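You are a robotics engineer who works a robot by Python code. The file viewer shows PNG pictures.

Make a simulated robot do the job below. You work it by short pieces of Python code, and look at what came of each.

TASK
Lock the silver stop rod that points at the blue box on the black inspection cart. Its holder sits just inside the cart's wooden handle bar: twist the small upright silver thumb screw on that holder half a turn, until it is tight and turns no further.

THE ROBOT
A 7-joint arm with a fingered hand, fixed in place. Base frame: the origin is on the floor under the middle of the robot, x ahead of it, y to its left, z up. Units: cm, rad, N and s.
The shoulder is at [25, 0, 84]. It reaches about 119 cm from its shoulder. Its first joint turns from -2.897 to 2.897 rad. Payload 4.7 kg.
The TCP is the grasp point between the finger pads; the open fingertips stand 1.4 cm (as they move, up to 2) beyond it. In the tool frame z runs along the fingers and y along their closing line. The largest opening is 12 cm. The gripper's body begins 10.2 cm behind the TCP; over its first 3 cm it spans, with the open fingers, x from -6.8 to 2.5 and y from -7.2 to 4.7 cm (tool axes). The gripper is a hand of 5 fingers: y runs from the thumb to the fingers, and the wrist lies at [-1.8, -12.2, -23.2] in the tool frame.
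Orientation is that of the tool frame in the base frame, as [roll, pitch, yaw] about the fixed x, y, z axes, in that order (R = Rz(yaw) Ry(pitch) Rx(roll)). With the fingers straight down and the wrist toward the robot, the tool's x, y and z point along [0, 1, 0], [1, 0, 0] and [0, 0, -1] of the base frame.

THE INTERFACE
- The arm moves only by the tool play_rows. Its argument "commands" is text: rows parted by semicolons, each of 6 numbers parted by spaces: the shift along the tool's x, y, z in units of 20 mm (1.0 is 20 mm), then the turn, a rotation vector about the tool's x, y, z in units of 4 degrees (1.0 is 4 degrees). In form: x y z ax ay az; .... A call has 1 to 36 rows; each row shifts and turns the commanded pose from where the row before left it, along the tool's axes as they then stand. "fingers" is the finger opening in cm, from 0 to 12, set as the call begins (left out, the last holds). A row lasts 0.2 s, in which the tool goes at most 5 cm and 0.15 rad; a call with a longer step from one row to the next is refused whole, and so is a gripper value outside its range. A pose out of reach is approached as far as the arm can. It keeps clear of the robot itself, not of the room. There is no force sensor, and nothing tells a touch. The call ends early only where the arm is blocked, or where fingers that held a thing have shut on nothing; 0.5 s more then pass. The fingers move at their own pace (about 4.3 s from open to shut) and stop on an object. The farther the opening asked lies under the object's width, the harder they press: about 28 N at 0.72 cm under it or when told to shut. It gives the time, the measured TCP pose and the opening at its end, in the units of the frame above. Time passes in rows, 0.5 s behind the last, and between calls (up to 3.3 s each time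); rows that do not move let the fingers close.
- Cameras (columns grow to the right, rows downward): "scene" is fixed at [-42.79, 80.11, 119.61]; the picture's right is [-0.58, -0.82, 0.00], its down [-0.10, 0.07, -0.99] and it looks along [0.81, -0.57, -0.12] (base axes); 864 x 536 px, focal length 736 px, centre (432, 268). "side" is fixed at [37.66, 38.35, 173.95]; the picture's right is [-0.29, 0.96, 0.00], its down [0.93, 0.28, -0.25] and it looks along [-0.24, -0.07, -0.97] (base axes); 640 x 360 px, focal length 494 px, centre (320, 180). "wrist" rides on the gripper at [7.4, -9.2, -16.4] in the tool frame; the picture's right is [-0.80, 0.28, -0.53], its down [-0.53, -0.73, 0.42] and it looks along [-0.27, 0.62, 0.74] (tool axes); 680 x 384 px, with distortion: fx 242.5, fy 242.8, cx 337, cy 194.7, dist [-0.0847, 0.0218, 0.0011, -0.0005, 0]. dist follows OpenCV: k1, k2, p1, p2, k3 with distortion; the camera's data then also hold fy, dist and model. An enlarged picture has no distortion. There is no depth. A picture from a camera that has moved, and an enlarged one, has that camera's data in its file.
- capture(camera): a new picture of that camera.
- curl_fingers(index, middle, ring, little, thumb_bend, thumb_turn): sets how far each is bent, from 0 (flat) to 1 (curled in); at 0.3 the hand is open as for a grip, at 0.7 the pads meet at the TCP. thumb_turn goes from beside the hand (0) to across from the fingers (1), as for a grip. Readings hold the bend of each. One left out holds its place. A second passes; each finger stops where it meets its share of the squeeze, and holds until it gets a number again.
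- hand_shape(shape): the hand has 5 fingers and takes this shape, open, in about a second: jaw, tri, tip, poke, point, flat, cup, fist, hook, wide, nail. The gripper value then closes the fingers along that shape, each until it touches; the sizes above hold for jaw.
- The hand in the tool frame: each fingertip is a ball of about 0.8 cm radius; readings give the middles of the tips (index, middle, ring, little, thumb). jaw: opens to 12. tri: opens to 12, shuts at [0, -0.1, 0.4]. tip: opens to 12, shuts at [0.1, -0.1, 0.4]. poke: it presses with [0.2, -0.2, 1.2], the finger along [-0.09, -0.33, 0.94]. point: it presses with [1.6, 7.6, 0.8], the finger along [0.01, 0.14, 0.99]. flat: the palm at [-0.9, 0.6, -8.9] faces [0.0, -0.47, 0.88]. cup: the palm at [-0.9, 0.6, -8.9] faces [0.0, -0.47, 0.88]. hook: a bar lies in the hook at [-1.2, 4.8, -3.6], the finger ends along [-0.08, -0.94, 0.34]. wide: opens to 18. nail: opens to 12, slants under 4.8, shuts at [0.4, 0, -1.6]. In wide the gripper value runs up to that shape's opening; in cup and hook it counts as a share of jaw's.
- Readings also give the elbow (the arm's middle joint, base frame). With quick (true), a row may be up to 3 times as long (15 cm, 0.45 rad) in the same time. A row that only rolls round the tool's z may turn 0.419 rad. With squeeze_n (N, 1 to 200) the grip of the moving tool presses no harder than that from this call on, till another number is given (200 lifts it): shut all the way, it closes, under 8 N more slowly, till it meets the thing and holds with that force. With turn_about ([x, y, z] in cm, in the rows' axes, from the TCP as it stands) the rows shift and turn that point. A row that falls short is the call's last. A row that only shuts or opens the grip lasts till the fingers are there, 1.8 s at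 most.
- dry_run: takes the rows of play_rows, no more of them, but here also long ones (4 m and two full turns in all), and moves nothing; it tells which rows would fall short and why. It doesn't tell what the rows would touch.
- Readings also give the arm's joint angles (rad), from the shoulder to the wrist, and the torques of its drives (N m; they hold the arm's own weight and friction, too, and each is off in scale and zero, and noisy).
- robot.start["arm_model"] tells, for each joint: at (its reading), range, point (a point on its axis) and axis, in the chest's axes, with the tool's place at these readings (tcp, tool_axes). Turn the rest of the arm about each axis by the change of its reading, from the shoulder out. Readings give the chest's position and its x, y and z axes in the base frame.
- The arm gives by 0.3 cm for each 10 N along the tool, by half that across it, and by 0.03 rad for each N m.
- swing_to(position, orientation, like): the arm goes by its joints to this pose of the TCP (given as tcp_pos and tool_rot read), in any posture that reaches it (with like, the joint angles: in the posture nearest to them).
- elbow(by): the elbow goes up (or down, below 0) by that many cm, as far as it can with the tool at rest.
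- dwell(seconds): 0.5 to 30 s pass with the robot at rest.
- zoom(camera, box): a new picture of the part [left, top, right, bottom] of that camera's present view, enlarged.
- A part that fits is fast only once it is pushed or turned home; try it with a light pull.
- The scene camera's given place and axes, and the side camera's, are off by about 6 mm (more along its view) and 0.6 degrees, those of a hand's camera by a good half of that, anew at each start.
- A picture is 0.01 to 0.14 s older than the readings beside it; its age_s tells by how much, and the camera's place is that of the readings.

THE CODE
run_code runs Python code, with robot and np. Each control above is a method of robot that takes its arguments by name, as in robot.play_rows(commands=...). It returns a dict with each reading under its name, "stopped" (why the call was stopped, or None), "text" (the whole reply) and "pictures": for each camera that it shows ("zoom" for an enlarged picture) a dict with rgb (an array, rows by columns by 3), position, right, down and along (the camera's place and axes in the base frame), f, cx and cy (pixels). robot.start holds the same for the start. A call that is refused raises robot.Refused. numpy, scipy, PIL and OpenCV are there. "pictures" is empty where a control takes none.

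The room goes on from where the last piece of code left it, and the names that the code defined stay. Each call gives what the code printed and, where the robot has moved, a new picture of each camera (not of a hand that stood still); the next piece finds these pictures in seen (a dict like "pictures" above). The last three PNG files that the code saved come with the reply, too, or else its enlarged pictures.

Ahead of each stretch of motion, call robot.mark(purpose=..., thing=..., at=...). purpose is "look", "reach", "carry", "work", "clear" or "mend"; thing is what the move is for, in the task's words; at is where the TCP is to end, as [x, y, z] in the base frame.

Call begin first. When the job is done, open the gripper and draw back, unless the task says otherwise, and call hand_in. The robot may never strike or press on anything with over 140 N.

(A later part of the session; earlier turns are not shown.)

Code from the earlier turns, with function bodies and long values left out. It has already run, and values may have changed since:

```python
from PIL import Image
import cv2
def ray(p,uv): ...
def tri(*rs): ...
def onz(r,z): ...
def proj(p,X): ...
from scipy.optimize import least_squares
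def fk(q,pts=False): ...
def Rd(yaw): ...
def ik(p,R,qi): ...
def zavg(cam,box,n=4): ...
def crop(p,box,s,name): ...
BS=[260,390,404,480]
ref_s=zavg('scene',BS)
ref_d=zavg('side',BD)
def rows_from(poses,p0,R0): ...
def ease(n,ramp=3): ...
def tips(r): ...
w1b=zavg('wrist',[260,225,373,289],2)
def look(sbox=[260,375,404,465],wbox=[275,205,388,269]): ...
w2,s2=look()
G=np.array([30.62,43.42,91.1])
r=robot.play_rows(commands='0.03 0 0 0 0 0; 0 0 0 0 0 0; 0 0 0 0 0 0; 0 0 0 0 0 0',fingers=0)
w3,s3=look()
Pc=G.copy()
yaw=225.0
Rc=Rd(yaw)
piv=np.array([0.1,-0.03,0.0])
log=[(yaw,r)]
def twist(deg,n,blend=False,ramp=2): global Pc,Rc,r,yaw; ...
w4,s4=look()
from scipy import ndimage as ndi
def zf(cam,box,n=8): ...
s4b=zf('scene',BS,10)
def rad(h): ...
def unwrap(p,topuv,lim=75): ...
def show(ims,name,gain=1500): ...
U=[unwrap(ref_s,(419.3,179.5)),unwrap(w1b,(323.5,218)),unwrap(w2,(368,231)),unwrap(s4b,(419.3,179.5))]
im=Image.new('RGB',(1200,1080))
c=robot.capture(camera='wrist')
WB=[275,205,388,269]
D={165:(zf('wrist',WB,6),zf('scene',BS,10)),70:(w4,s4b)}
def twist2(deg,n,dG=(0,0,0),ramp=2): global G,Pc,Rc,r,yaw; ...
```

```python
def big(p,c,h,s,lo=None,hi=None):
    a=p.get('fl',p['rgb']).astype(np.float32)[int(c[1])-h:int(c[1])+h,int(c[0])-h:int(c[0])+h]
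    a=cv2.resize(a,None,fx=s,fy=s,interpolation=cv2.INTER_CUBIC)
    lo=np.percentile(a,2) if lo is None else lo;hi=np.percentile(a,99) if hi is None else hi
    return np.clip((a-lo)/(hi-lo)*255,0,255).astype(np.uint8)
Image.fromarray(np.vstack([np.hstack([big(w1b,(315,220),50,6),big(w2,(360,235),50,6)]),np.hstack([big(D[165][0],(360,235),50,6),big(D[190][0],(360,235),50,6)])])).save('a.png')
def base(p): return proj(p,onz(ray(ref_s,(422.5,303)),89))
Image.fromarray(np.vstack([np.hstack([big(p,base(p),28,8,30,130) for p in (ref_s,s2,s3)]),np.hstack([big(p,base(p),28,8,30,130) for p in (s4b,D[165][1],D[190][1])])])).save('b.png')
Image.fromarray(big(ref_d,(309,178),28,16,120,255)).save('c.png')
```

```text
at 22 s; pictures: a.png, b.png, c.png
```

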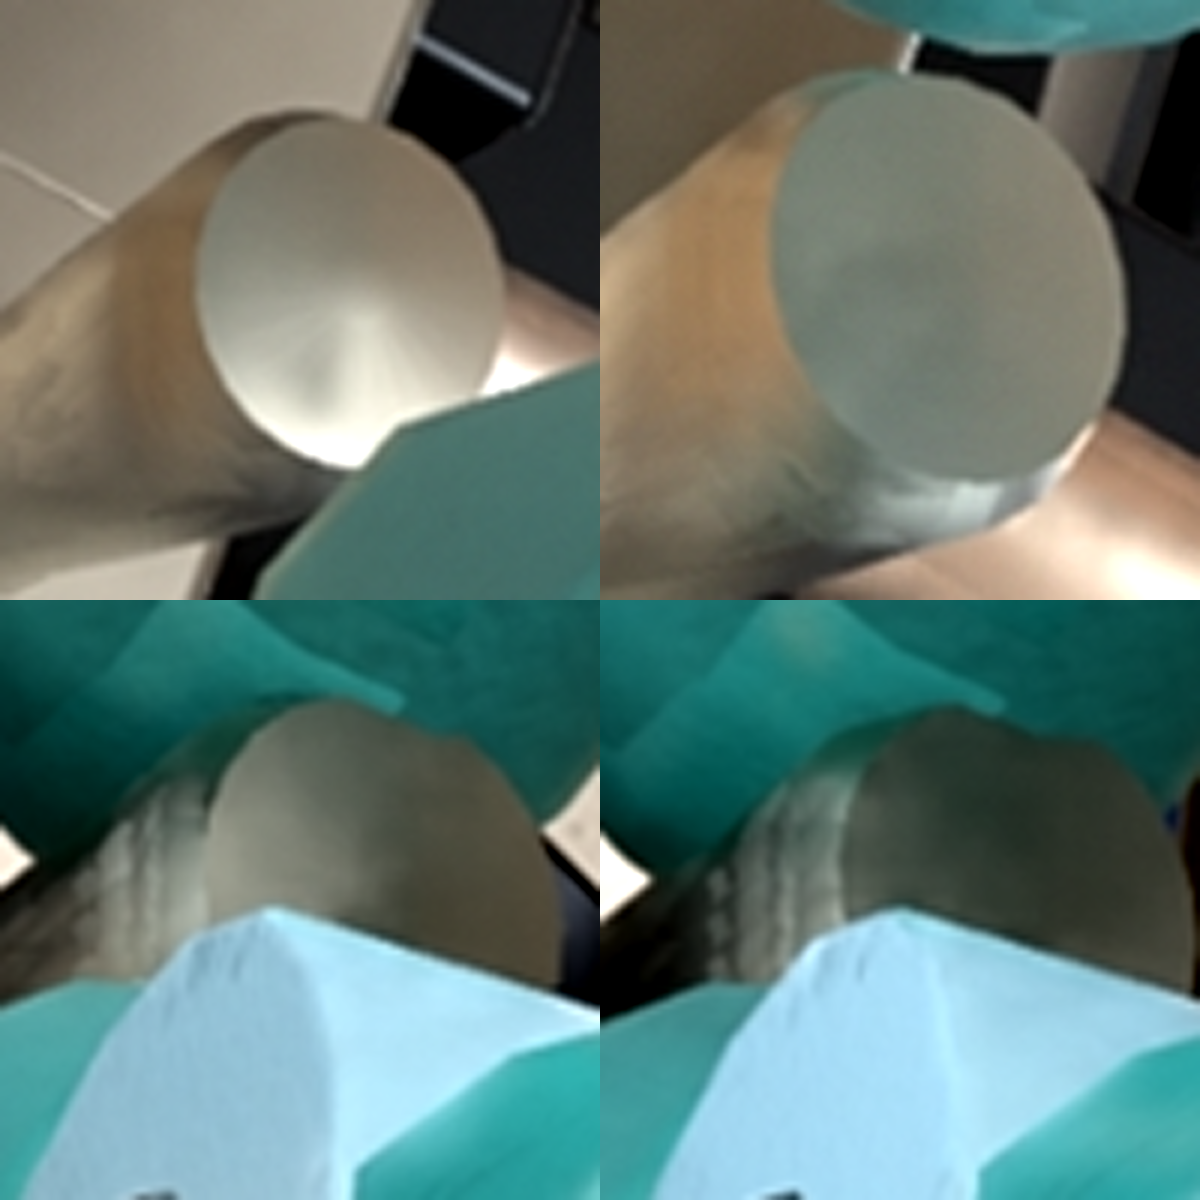

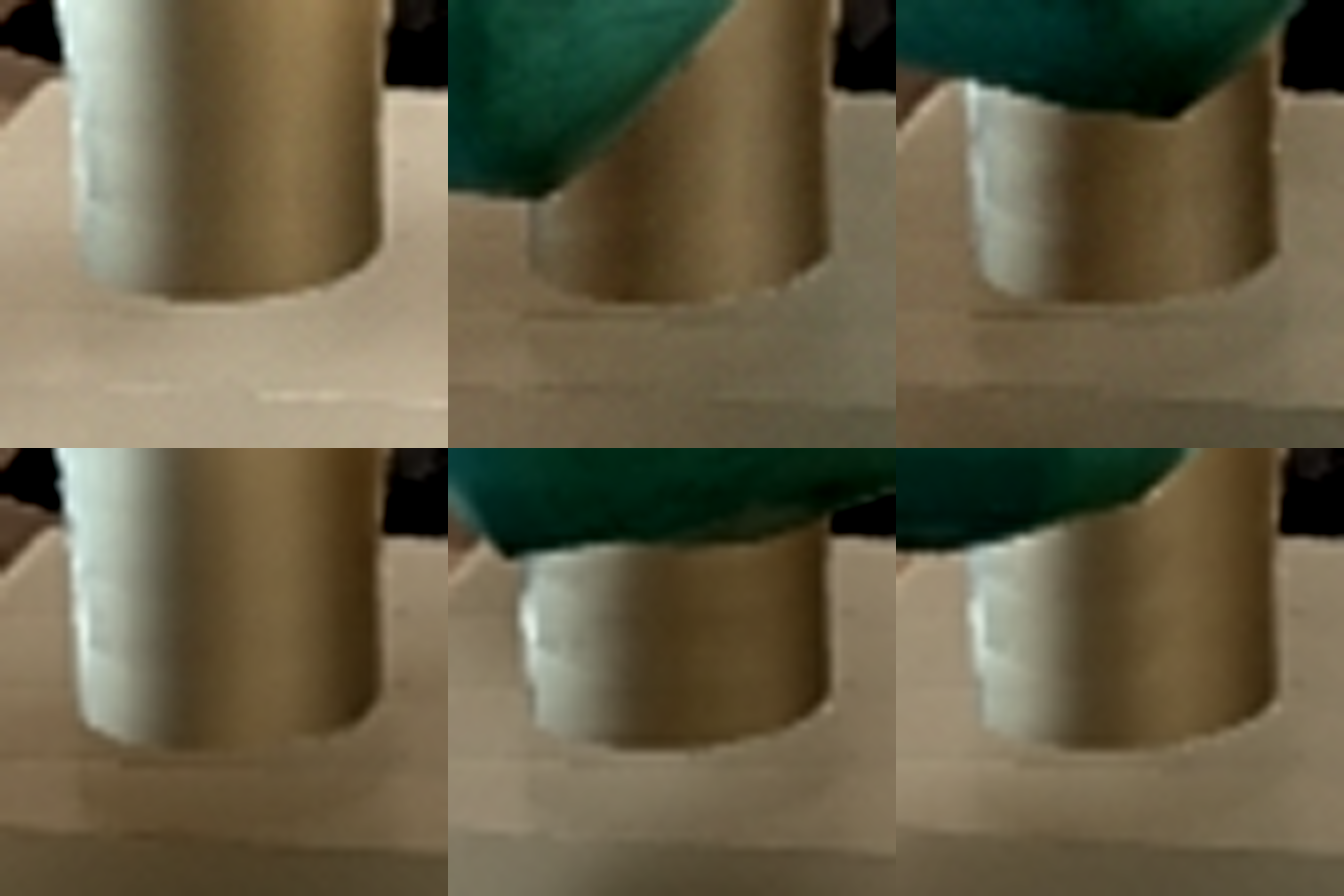

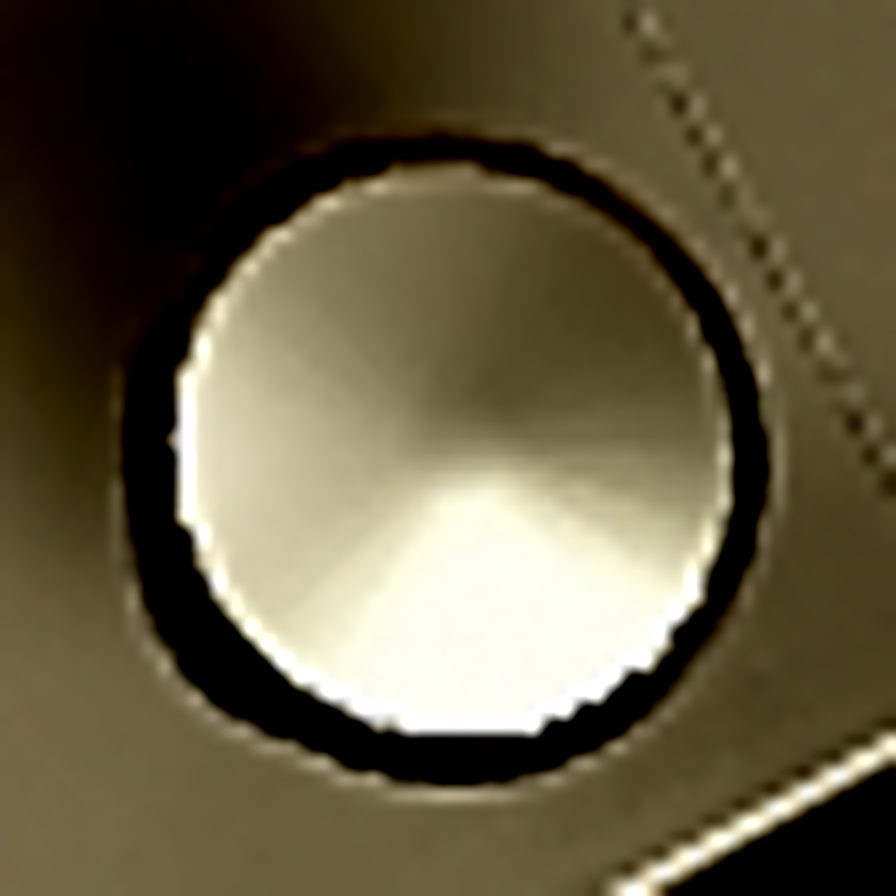

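```python
import matplotlib;matplotlib.use('Agg');import matplotlib.pyplot as plt
def rim(p,uv,it=3,sel=None,r0=0.49):
    C=onz(ray(p,uv),91.47);a=p.get('fl',p['rgb']).astype(float)
    th=np.radians(np.arange(0,360,1.0))
    for k in range(it):
        w=[0.06,0.035,0.025][k];rr=np.arange(r0-w,r0+w,0.0005)
        TH,RR=np.meshgrid(th,rr);X=np.stack([C[0]+RR*np.cos(TH),C[1]+RR*np.sin(TH),C[2]+0*RR],-1)
        d=X-p['position'];z=d@p['along'];u=p['cx']+p['f']*(d@p['right'])/z;v=p['cy']+p['f']*(d@p['down'])/z
        g=sum(ndi.gaussian_filter1d(ndi.map_coordinates(a[...,c],[v-.5,u-.5],order=3),10,axis=0,order=1,mode='nearest')**2 for c in range(3))
        e=rr[g.argmax(0)];st=np.sqrt(g.max(0))
        m=np.ones(360,bool) if sel is None else sel
        s=least_squares(lambda x:(x[0]+x[1]*np.cos(th)+x[2]*np.sin(th)-e)[m],[r0,0,0],loss='cauchy',f_scale=0.005).x
        C[:2]+=s[1:];r0=s[0]
    return th,e-(s[0]+s[1]*np.cos(th)+s[2]*np.sin(th)),st,r0
def spec(th,e,m):
    m=m&(abs(e)<0.012);w=m*1.0
    e2=(e-ndi.gaussian_filter1d(e*w,8,mode='wrap')/(ndi.gaussian_filter1d(w,8,mode='wrap')+1e-6))*w
    return np.array([2*(e2*np.exp(-1j*n*th)).sum()/w.sum() for n in range(70)])
def rimplot(items,name='a.png'):
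    fig,ax=plt.subplots(len(items),2,figsize=(16,2.2*len(items)),width_ratios=[3,1]);out=[]
    for i,(nm,p,uv) in enumerate(items):
        th,e,st,r0=rim(p,uv);F=spec(th,e,np.ones(360,bool));out.append((th,e,st,F))
        ax[i,0].plot(e);ax[i,0].set_ylim(-.015,.015);ax[i,0].set_ylabel(nm);ax[i,1].plot(abs(F))
        n=np.argsort(-abs(F))[:4];print(nm,round(r0,3),n,abs(F[n])*1e3,np.degrees(np.angle(F[n])))
    plt.tight_layout();plt.savefig(name,dpi=80);plt.close();return out
o=rimplot([('w1b',w1b,(323.5,218)),('w2',w2,(368,231)),('w3',w3,(376,235)),('70',w4,(368.5,233)),('165',D[165][0],(374,236)),('190',D[190][0],(380,237))])
```

```text
Traceback (most recent call last):
  File "code16", line 1, in <module>
    import matplotlib;matplotlib.use('Agg');import matplotlib.pyplot as plt
    ^^^^^^^^^^^^^^^^^
ModuleNotFoundError: No module named 'matplotlib'
at 22 s; pictures: none, as the robot has not moved
```

```python
def rim(p,uv,it=3,sel=None,r0=0.49):
    C=onz(ray(p,uv),91.47);a=p.get('fl',p['rgb']).astype(float)
    th=np.radians(np.arange(0,360,1.0))
    for k in range(it):
        w=[0.06,0.035,0.025][k];rr=np.arange(r0-w,r0+w,0.0005)
        TH,RR=np.meshgrid(th,rr);X=np.stack([C[0]+RR*np.cos(TH),C[1]+RR*np.sin(TH),C[2]+0*RR],-1)
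        d=X-p['position'];z=d@p['along'];u=p['cx']+p['f']*(d@p['right'])/z;v=p['cy']+p['f']*(d@p['down'])/z
        g=sum(ndi.gaussian_filter1d(ndi.map_coordinates(a[...,c],[v-.5,u-.5],order=3),10,axis=0,order=1,mode='nearest')**2 for c in range(3))
        e=rr[g.argmax(0)];st=np.sqrt(g.max(0))
        m=np.ones(360,bool) if sel is None else sel
        s=least_squares(lambda x:(x[0]+x[1]*np.cos(th)+x[2]*np.sin(th)-e)[m],[r0,0,0],loss='cauchy',f_scale=0.005).x
        C[:2]+=s[1:];r0=s[0]
    return th,e-(s[0]+s[1]*np.cos(th)+s[2]*np.sin(th)),st,r0
def spec(th,e,m):
    m=m&(abs(e)<0.012);w=m*1.0
    e2=(e-ndi.gaussian_filter1d(e*w,8,mode='wrap')/(ndi.gaussian_filter1d(w,8,mode='wrap')+1e-6))*w
    return np.array([2*(e2*np.exp(-1j*n*th)).sum()/w.sum() for n in range(70)])
def rimplot(items,name='a.png'):
    im=np.full((170*len(items),1500,3),255,np.uint8);out=[]
    for i,(nm,p,uv) in enumerate(items):
        th,e,st,r0=rim(p,uv);F=spec(th,e,np.ones(360,bool));out.append((th,e,st,F));y0=170*i+85
        for a in range(0,361,30): cv2.line(im,(a*3,y0-80),(a*3,y0+80),(210,210,210))
        cv2.polylines(im,[np.c_[np.arange(360)*3,y0-np.clip(e,-.015,.015)*5000].astype(np.int32)],False,(0,0,200))
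        for n in range(70): cv2.line(im,(1110+5*n,y0+80),(1110+5*n,int(y0+80-abs(F[n])*5e4)),(200,0,0) if n%8==0 else (0,0,0),2)
        cv2.putText(im,nm,(5,y0-60),0,.6,(0,0,0))
        n=np.argsort(-abs(F))[:4];print(nm,round(r0,3),n,abs(F[n])*1e3,np.degrees(np.angle(F[n])))
    Image.fromarray(im).save(name);return out
o=rimplot([('w1b',w1b,(323.5,218)),('w2',w2,(368,231)),('w3',w3,(376,235)),('70',w4,(368.5,233)),('165',D[165][0],(374,236)),('190',D[190][0],(380,237))])
```

```text
w1b 0.477 [24 43 26 14] [1.177 0.749 0.711 0.667] [ -25.766  -73.404 -150.431  -76.689]
w2 0.472 [24 11 17 18] [1.601 0.769 0.661 0.572] [ -5.035 -41.234 -82.076 159.198]
w3 0.476 [23 39 38 30] [1.817 1.721 1.179 1.086] [ 169.207 -156.897  144.045   40.771]
70 0.48 [17 22 21 23] [1.807 1.78  1.756 1.686] [  74.437  170.365  158.362 -131.271]
165 0.478 [24 17 35 21] [1.457 1.377 1.308 1.289] [-118.159  135.739  -37.318 -148.699]
190 0.473 [31 24 14 25] [1.759 1.678 1.54  1.54 ] [-133.935  173.575   27.643   15.302]
at 22 s; pictures: a.png
```

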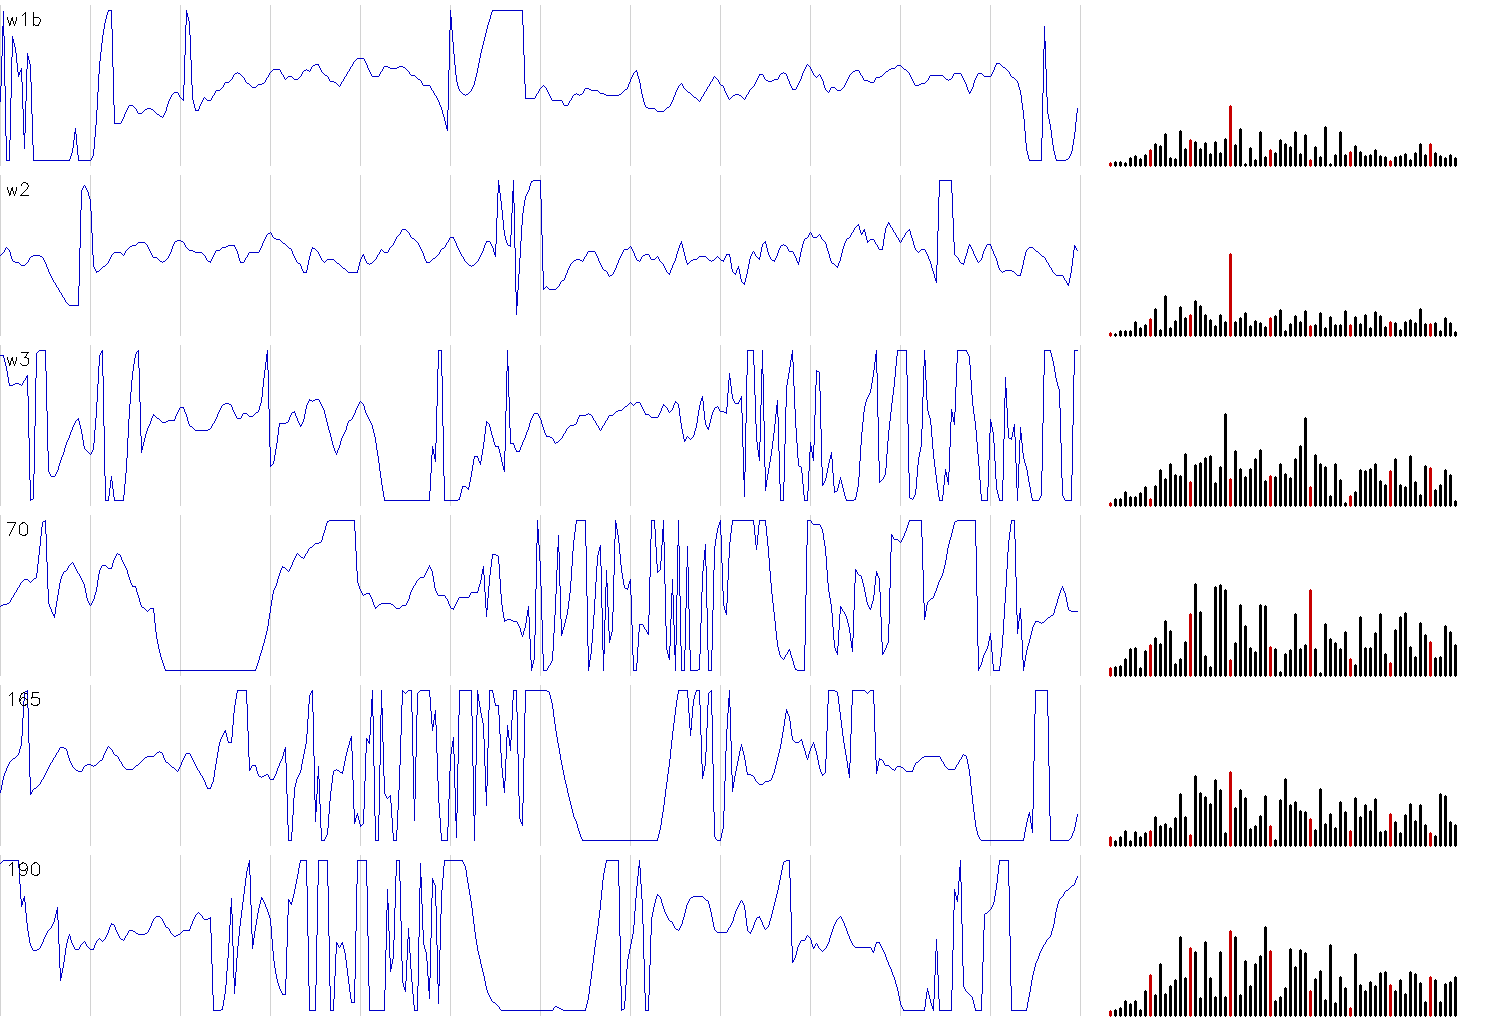

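```python
def phase_of(th,e,segs):
    A=[];b=[];k=len(segs)
    for j,(a0,a1) in enumerate(segs):
        idx=np.arange(int(a0),int(a1));t=np.linspace(-1,1,len(idx));ii=idx%360
        M=np.zeros((len(idx),2+3*k));M[:,0]=np.cos(24*th[ii]);M[:,1]=np.sin(24*th[ii]);M[:,2+3*j:5+3*j]=np.c_[t*0+1,t,t*t]
        A.append(M);b.append(e[ii])
    A=np.vstack(A);b=np.concatenate(b)
    x=least_squares(lambda x:(A@x-b)*1e3,np.zeros(A.shape[1]),loss='cauchy',f_scale=1.5,x_scale=1e-3).x
    return x[0]+1j*x[1]
def facet(n=6,segs=None,ctr=None):
    segs=segs or [(yaw-25,yaw+33),(yaw+185,yaw+250)]
    sel=np.zeros(360,bool)
    for a0,a1 in segs: sel[np.arange(int(a0),int(a1))%360]=True
    zs=[];E=[]
    for i in range(n):
        p=zf('wrist',[285+i*1.37,213+i*0.61,385+i*1.37,269+i*0.61],2)
        th,e,st,r0=rim(p,proj(p,ctr if ctr is not None else KC),sel=sel,r0=0.475);zs.append(phase_of(th,e,segs));E.append(e)
    zs=np.array(zs);z=phase_of(th,np.median(E,0),segs)
    print('hand',225-yaw,'knob turned mod 15:',(-np.degrees(np.angle(zs))/24)%15,'->',round((-np.degrees(np.angle(z))/24)%15,1),'amp',round(abs(z)*1e3,2))
    return np.median(E,0)
KC=onz(ray(D[190][0],(380,237)),91.47)
E={190:facet()}
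twist2(7,3,(0.05,0.03,0),ramp=1)
E[197]=facet()
w6,s6=look()
```

```text
hand 190.0 knob turned mod 15: [7.889 7.52  8.345 9.754 7.628 7.587] -> 7.7 amp 1.38
time_s: 23.3
tcp_pos: [30.94, 43.42, 91.15]
tool_rot: [-3.141, -0.005, 0.487]
finger_gap: 0.29
shape: tip
bend: [0.7, 1.0, 1.0, 1.0, 0.74, 0.98]
fingertips: [[0.19, 0.75, 0.47], [-1.04, -0.26, -6.9], [-3.04, -0.56, -7.8], [-4.42, -0.58, -8.43], [1.08, 0.39, -0.17]]
joint angles: [-1.6, 0.079, 0.211, 1.758, -0.274, 1.682, 2.74]
joint torques: [-2.89, -22.06, -20.73, -15.99, 1.92, 0.72, -0.27]
elbow: [24.45, 12.88, 130.66]
joints allow a turn about the tool's z of: [0.349, -2.269]
chest position: [25.04, 0.07, 83.97]
chest axes: [[1.0, -0.0003, -0.0004], [0.0003, 1.0, -0.0001], [0.0004, 0.0001, 1.0]] 
cmd [30.556 43.527 91.1  ] 0.4886921905584123
hand 197.0 knob turned mod 15: [14.529 10.862  5.245 14.281  2.661  1.952] -> 12.4 amp 1.01
wrist x2 [764.395 495.555] [687.285 384.432] [614.19 338.41]
scene x3 [603.858 506.781] [626.405 571.971] [478.952 471.617]
at 23 s; pictures: scene, wrist, side, a.png, b.png
```

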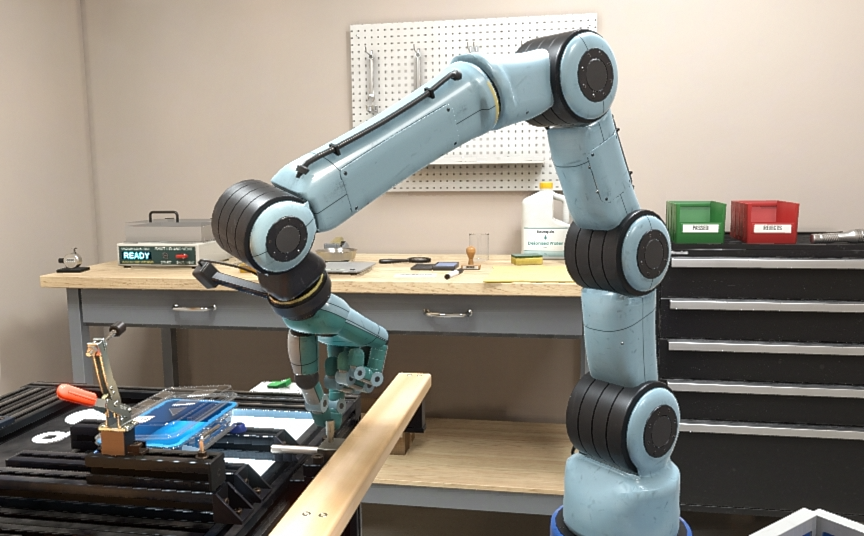

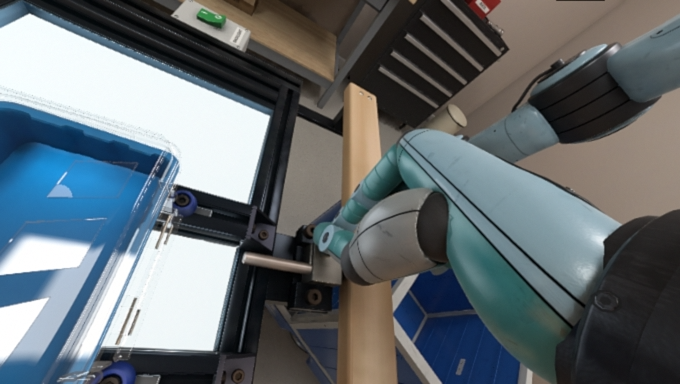

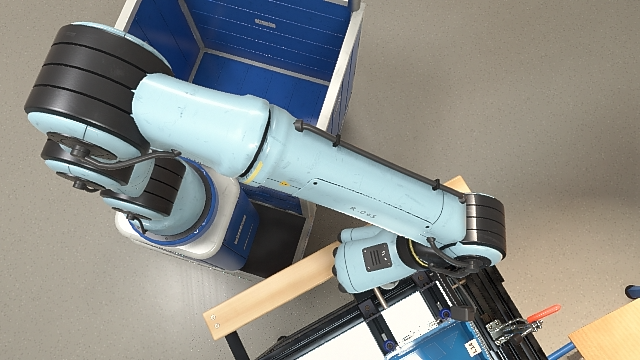

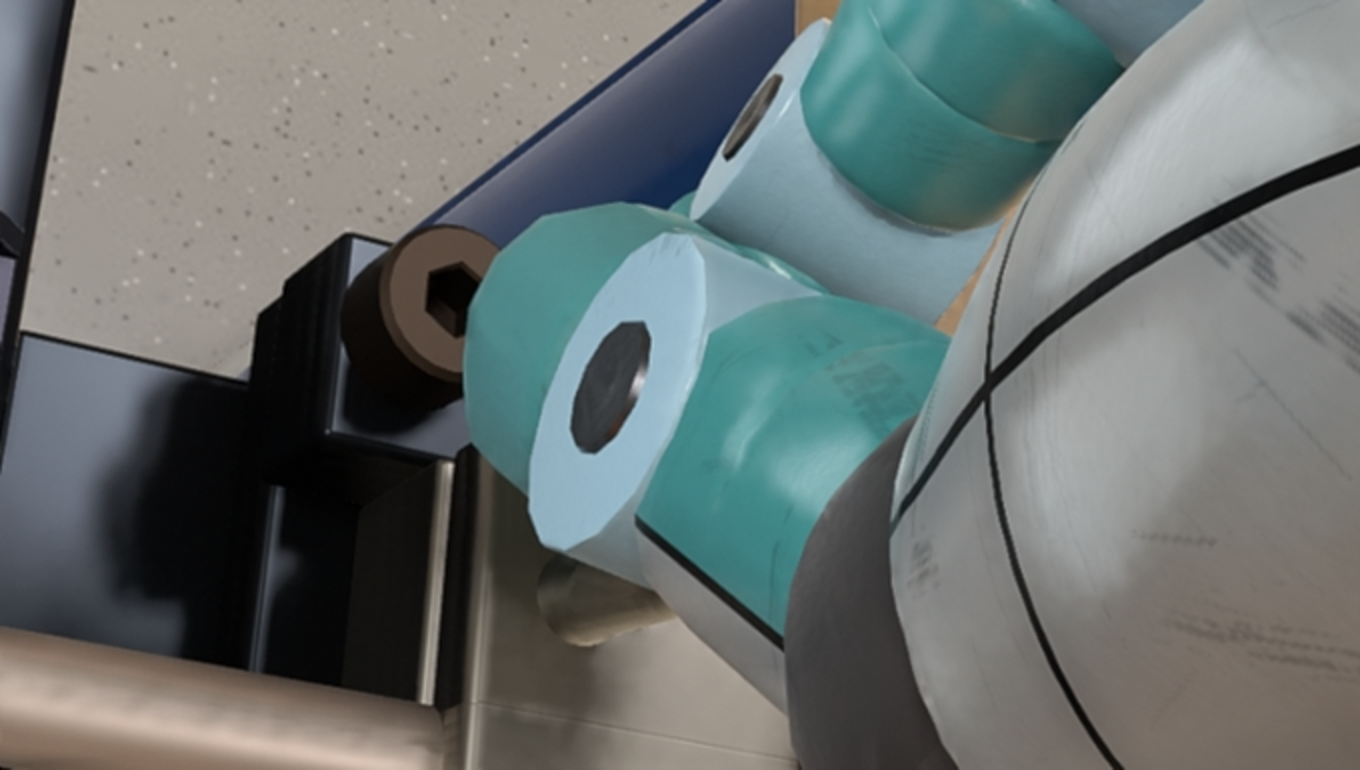

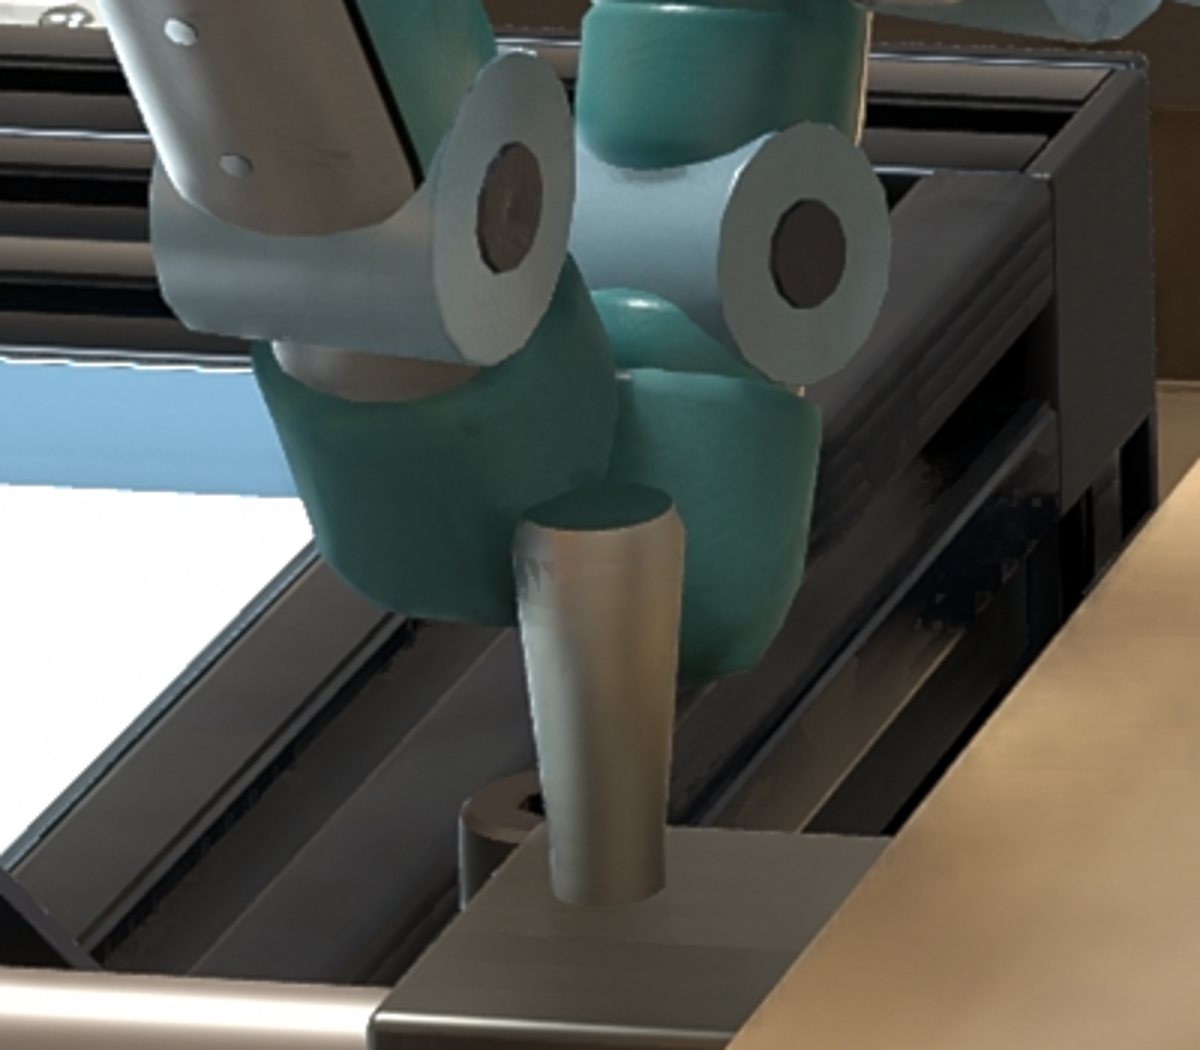

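```python
robot.mark(purpose='mend',thing='silver thumb screw on the stop rod holder',at=[30.6,43.5,93.3])
ps=[(Pc+Rc@np.array(d),Rc) for d in ([0.9,0.3,-0.2],[1.1,0.4,-1.2],[0.9,0.3,-2.2])]
r=robot.play_rows(commands=rows_from(ps,Pc,Rc));Pc,Rc=ps[-1];print(r['text'],r['stopped'],Pc)
if r['stopped'] is None and r['tcp_pos'][2]>93:
    r=robot.hand_shape(shape='tri');print(r['text'])
w7,s7=look(wbox=[275,220,388,284])
```

```text
time_s: 24.6
tcp_pos: [31.4, 43.71, 93.43]
tool_rot: [-3.139, -0.002, 0.486]
finger_gap: 0.07
shape: tip
bend: [0.7, 1.0, 1.0, 1.0, 0.75, 0.98]
fingertips: [[0.32, 0.7, 0.32], [-1.04, -0.34, -6.75], [-2.87, -0.74, -7.54], [-4.38, -0.85, -8.27], [1.1, 0.14, 0.0]]
joint angles: [-1.588, 0.077, 0.192, 1.728, -0.279, 1.726, 2.714]
joint torques: [1.31, -21.0, -18.48, -13.39, -0.54, 1.36, 0.12]
elbow: [24.97, 12.41, 130.87]
joints allow a turn about the tool's z of: [0.349, -2.269]
chest position: [25.02, 0.08, 83.98]
chest axes: [[1.0, 0.0, -0.0001], [0.0, 1.0, -0.0001], [0.0001, 0.0001, 1.0]] None [31.491 43.684 93.3  ]
time_s: 25.5
tcp_pos: [31.4, 43.7, 93.42]
tool_rot: [-3.139, -0.002, 0.486]
finger_gap: 11.19
shape: tri
bend: [0.31, 0.34, 0.96, 0.98, 0.34, 0.97]
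fingertips: [[0.68, 6.72, 0.47], [-1.06, 6.21, 0.53], [-2.97, -0.91, -6.71], [-4.23, -1.01, -7.74], [0.08, -6.69, 0.31]]
joint angles: [-1.588, 0.077, 0.192, 1.728, -0.279, 1.726, 2.714]
joint torques: [0.93, -20.75, -18.17, -12.69, -0.62, 1.28, 0.14]
elbow: [24.97, 12.41, 130.87]
chest position: [25.02, 0.08, 83.98]
chest axes: [[1.0, 0.0, -0.0001], [0.0, 1.0, -0.0001], [0.0001, 0.0001, 1.0]]
wrist x2 [675.642 435.799] [ 858.925 -414.325] [ 342.104 1356.143]
scene x3 [603.858 506.781] [999.103 -28.46 ] [-169.651  544.852]
at 26 s; pictures: scene, wrist, side, a.png, b.png
```

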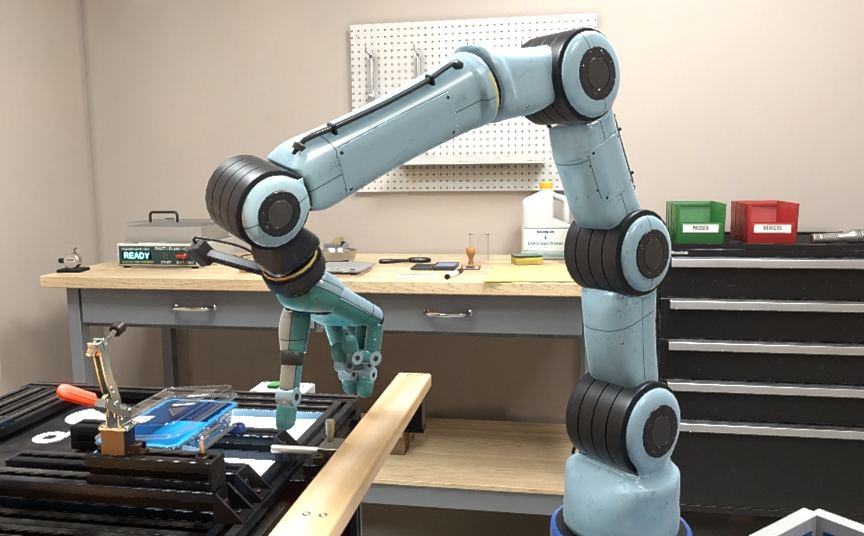

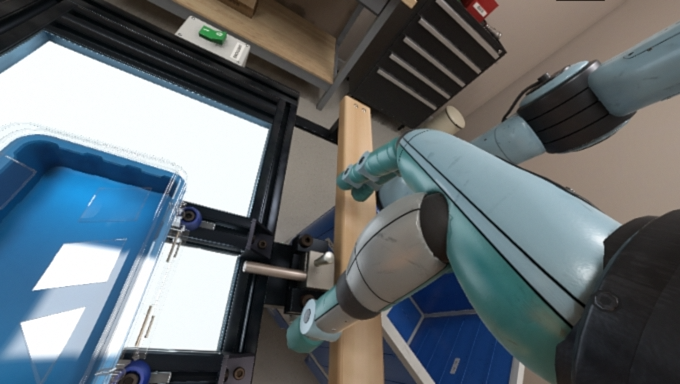

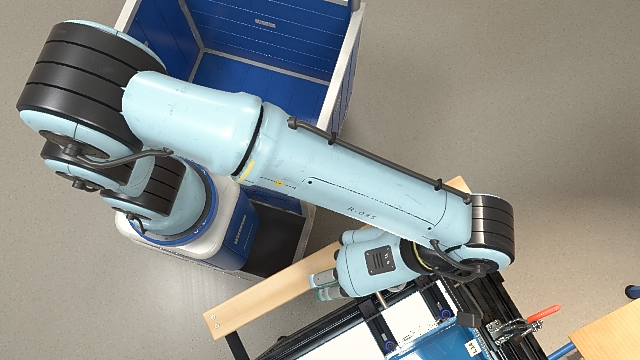

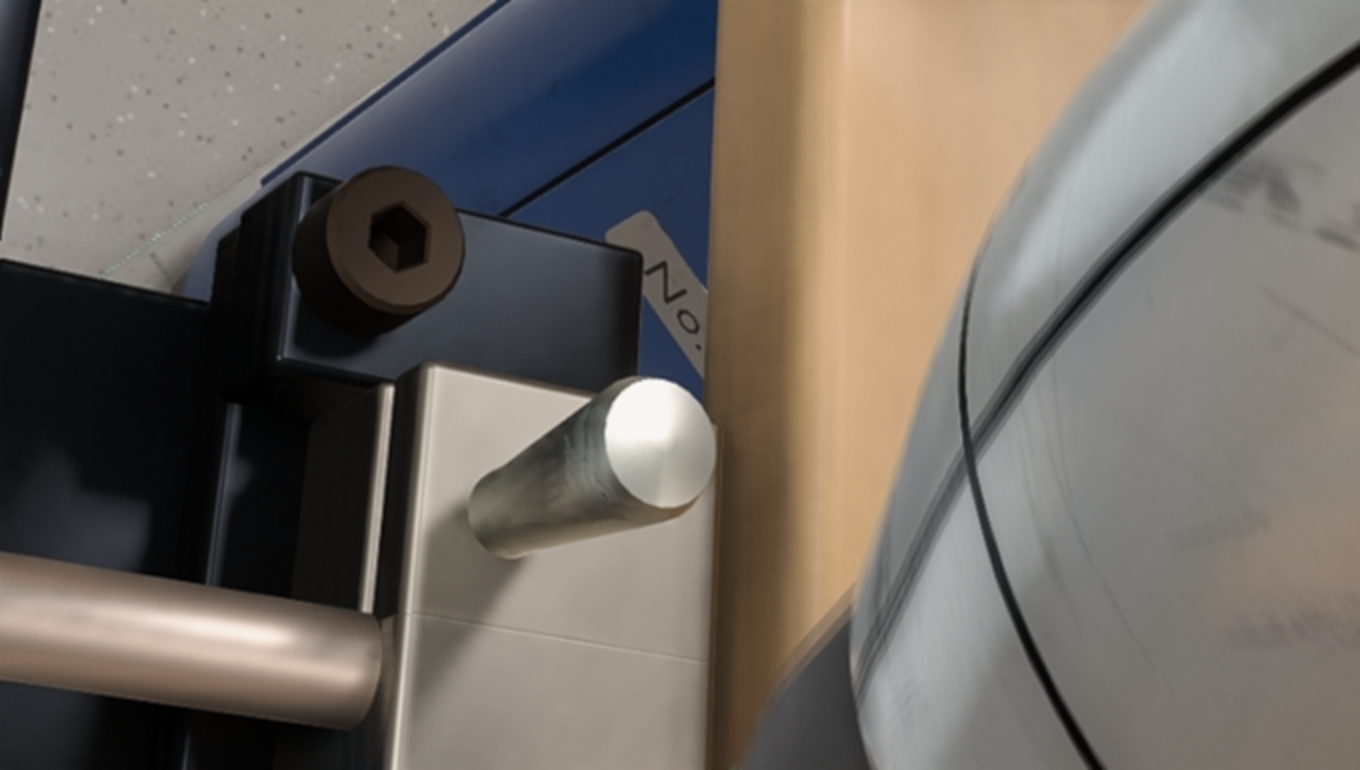

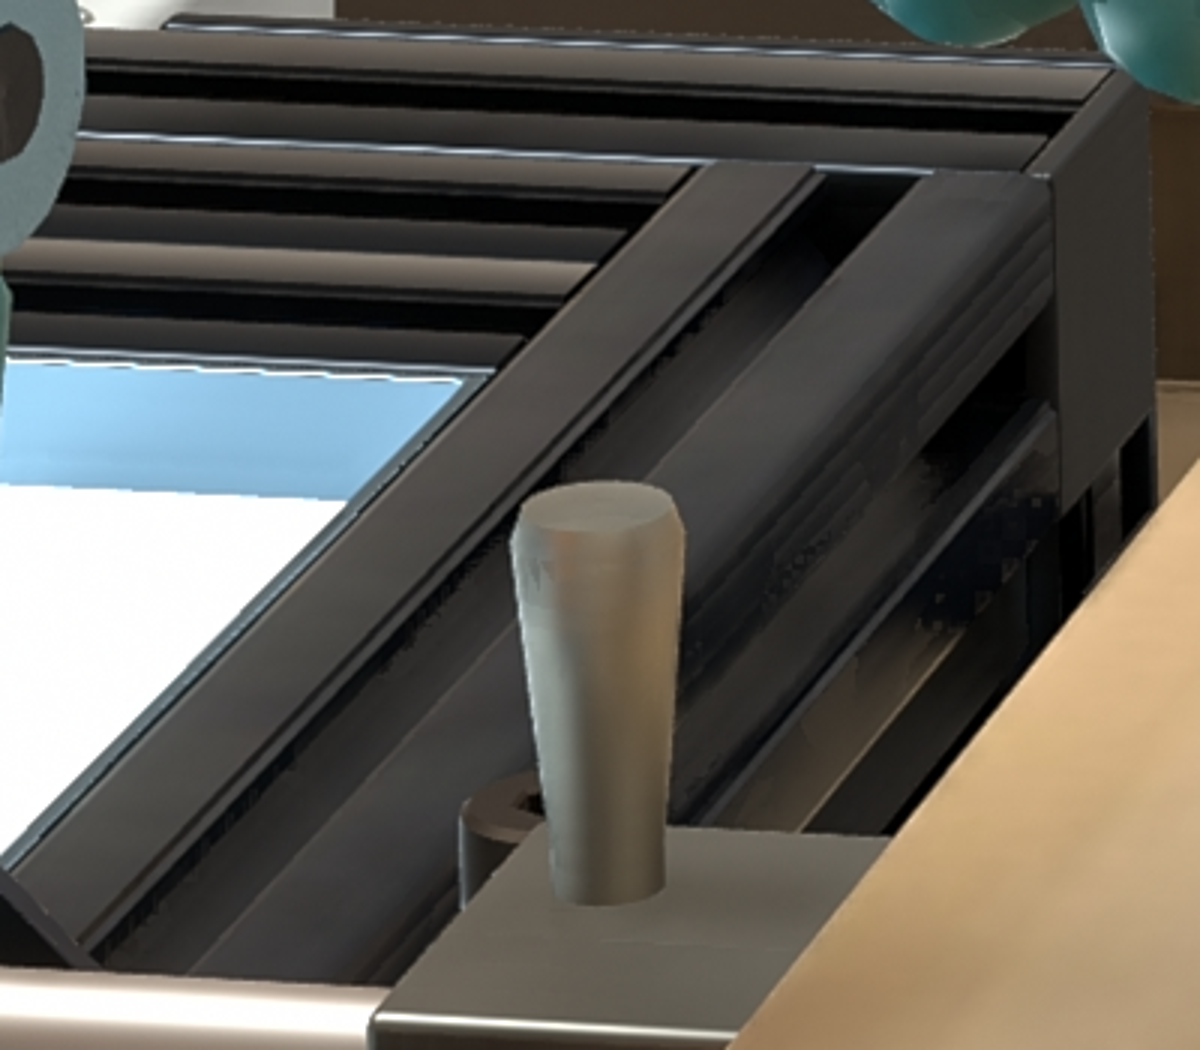

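```python
KC=onz(ray(w7,(330.3,221.7)),91.47);print(KC)
print(tri(ray(w7,(330.3,221.7)),ray(w2,(368,231)),ray(w1b,(323.5,218))))
def facet(n=6,segs=None,ctr=None):
    segs=segs or [(yaw-25,yaw+33),(yaw+185,yaw+250)]
    sel=np.zeros(360,bool)
    for a0,a1 in segs: sel[np.arange(int(a0),int(a1))%360]=True
    zs=[];E=[];ctr=KC if ctr is None else ctr
    u,v=proj(robot.capture(camera='wrist')['pictures']['wrist'],ctr)
    for i in range(n):
        p=zf('wrist',[u-53+i*1.37,v-30+i*0.61,u+47+i*1.37,v+26+i*0.61],2)
        th,e,st,r0=rim(p,proj(p,ctr),sel=sel,r0=0.475);zs.append(phase_of(th,e,segs));E.append(e)
    zs=np.array(zs);z=phase_of(th,np.median(E,0),segs)
    print('yaw',yaw,'knob turned mod 15:',(np.degrees(-np.angle(zs))/24)%15,'->',round((-np.degrees(np.angle(z))/24)%15,1),'amp',round(abs(z)*1e3,2))
    return np.median(E,0)
ALL=[(a,a+60) for a in range(0,360,60)]
E['free']=facet(segs=ALL)
for nm,(th,e,st,F) in zip(['w1b','w2'],o): print(nm,(-np.degrees(np.angle(phase_of(th,e,ALL)))/24)%15)
o2=rimplot([('w2',w2,(368,231)),('w7',w7,(330.3,221.7)),('side',ref_d,(309.5,178))])
```

```text
[30.651 43.564 91.47 ]
(array([30.619, 43.486, 91.343]), [0.01, 0.04, 0.04])
yaw 28.0 knob turned mod 15: [12.523 12.978 12.922 12.905 12.951 12.912] -> 12.9 amp 1.39
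w1b 14.965451851218612
w2 14.676169441682585
w2 0.472 [24 11 17 18] [1.601 0.769 0.661 0.572] [ -5.035 -41.234 -82.076 159.198]
w7 0.475 [24 19 16 23] [1.461 0.653 0.546 0.481] [ -50.631 -157.032  151.771  -45.446]
side 0.483 [24 27 18 15] [1.409 1.337 1.152 1.13 ] [  -3.811 -170.358   44.013  -94.404]
at 26 s; pictures: a.png
```

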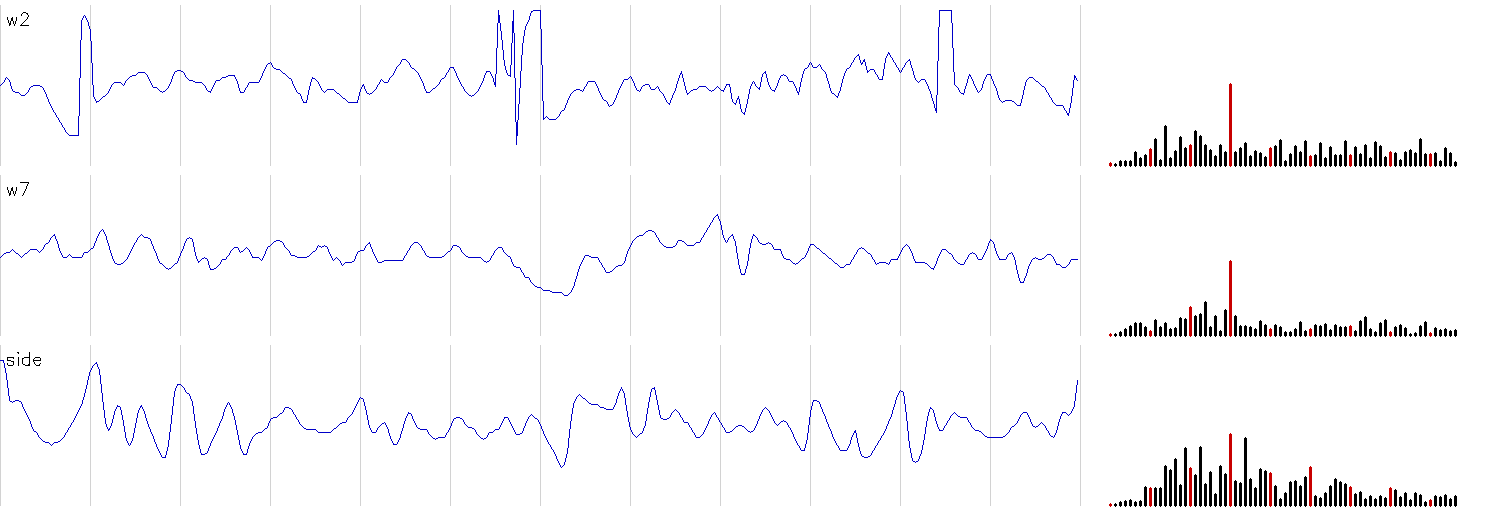

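```python
G=np.array([30.62,43.49,91.05]);piv=np.array([-0.15,0.0,0.0])
robot.mark(purpose='mend',thing='silver thumb screw on the stop rod holder',at=G.tolist())
Pm=np.array(r['tcp_pos']);Pc=(Pm+Pc)/2
Pe=G-Rd(90)@piv
ps=[];sr=np.r_[ease(16,3),np.ones(4)];sz=np.r_[np.zeros(13),ease(7,2)]
for a,b in zip(sr,sz):
    p=Pc+(Pe-Pc)*a;p[2]=Pc[2]+(Pe[2]-Pc[2])*b;ps.append((p,Rd(yaw+(90-yaw)*a)))
r=robot.play_rows(commands=rows_from(ps,Pc,Rc),fingers=2.0);Pc,Rc=ps[-1];yaw=90.0;print(r['text'],Pc)
SC=np.array([30.62,43.49,91.35])
w8,s8=look();print(2*proj(w8,tips(r)[1]))
```

```text
time_s: 30.3
tcp_pos: [30.67, 43.64, 91.0]
tool_rot: [3.14, 0.001, 1.567]
finger_gap: 2.05
shape: tri
bend: [0.63, 0.63, 0.95, 0.96, 0.63, 1.0]
fingertips: [[0.96, 1.96, 0.56], [-0.97, 1.88, 0.42], [-3.02, -0.88, -6.52], [-4.25, -0.97, -7.32], [0.03, -2.03, 0.43]]
joint angles: [-1.73, -0.159, 0.255, 1.99, -0.675, 1.258, 2.016]
joint torques: [2.16, -13.36, -16.98, -13.47, -1.07, 0.55, 0.08]
elbow: [24.53, 2.7, 132.18]
joints allow a turn about the tool's z of: [1.396, -1.222]
chest position: [25.02, 0.08, 83.98]
chest axes: [[1.0, 0.0, -0.0001], [0.0, 1.0, -0.0001], [0.0001, 0.0001, 1.0]] [30.62 43.64 91.05]
wrist x2 [773.768 477.917] [662.42  206.043] [606.986 755.521]
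scene x3 [594.32  527.058] [300.967 610.1  ] [714.117 740.549]
[876.458 336.703]
at 30 s; pictures: scene, wrist, side, a.png, b.png
```

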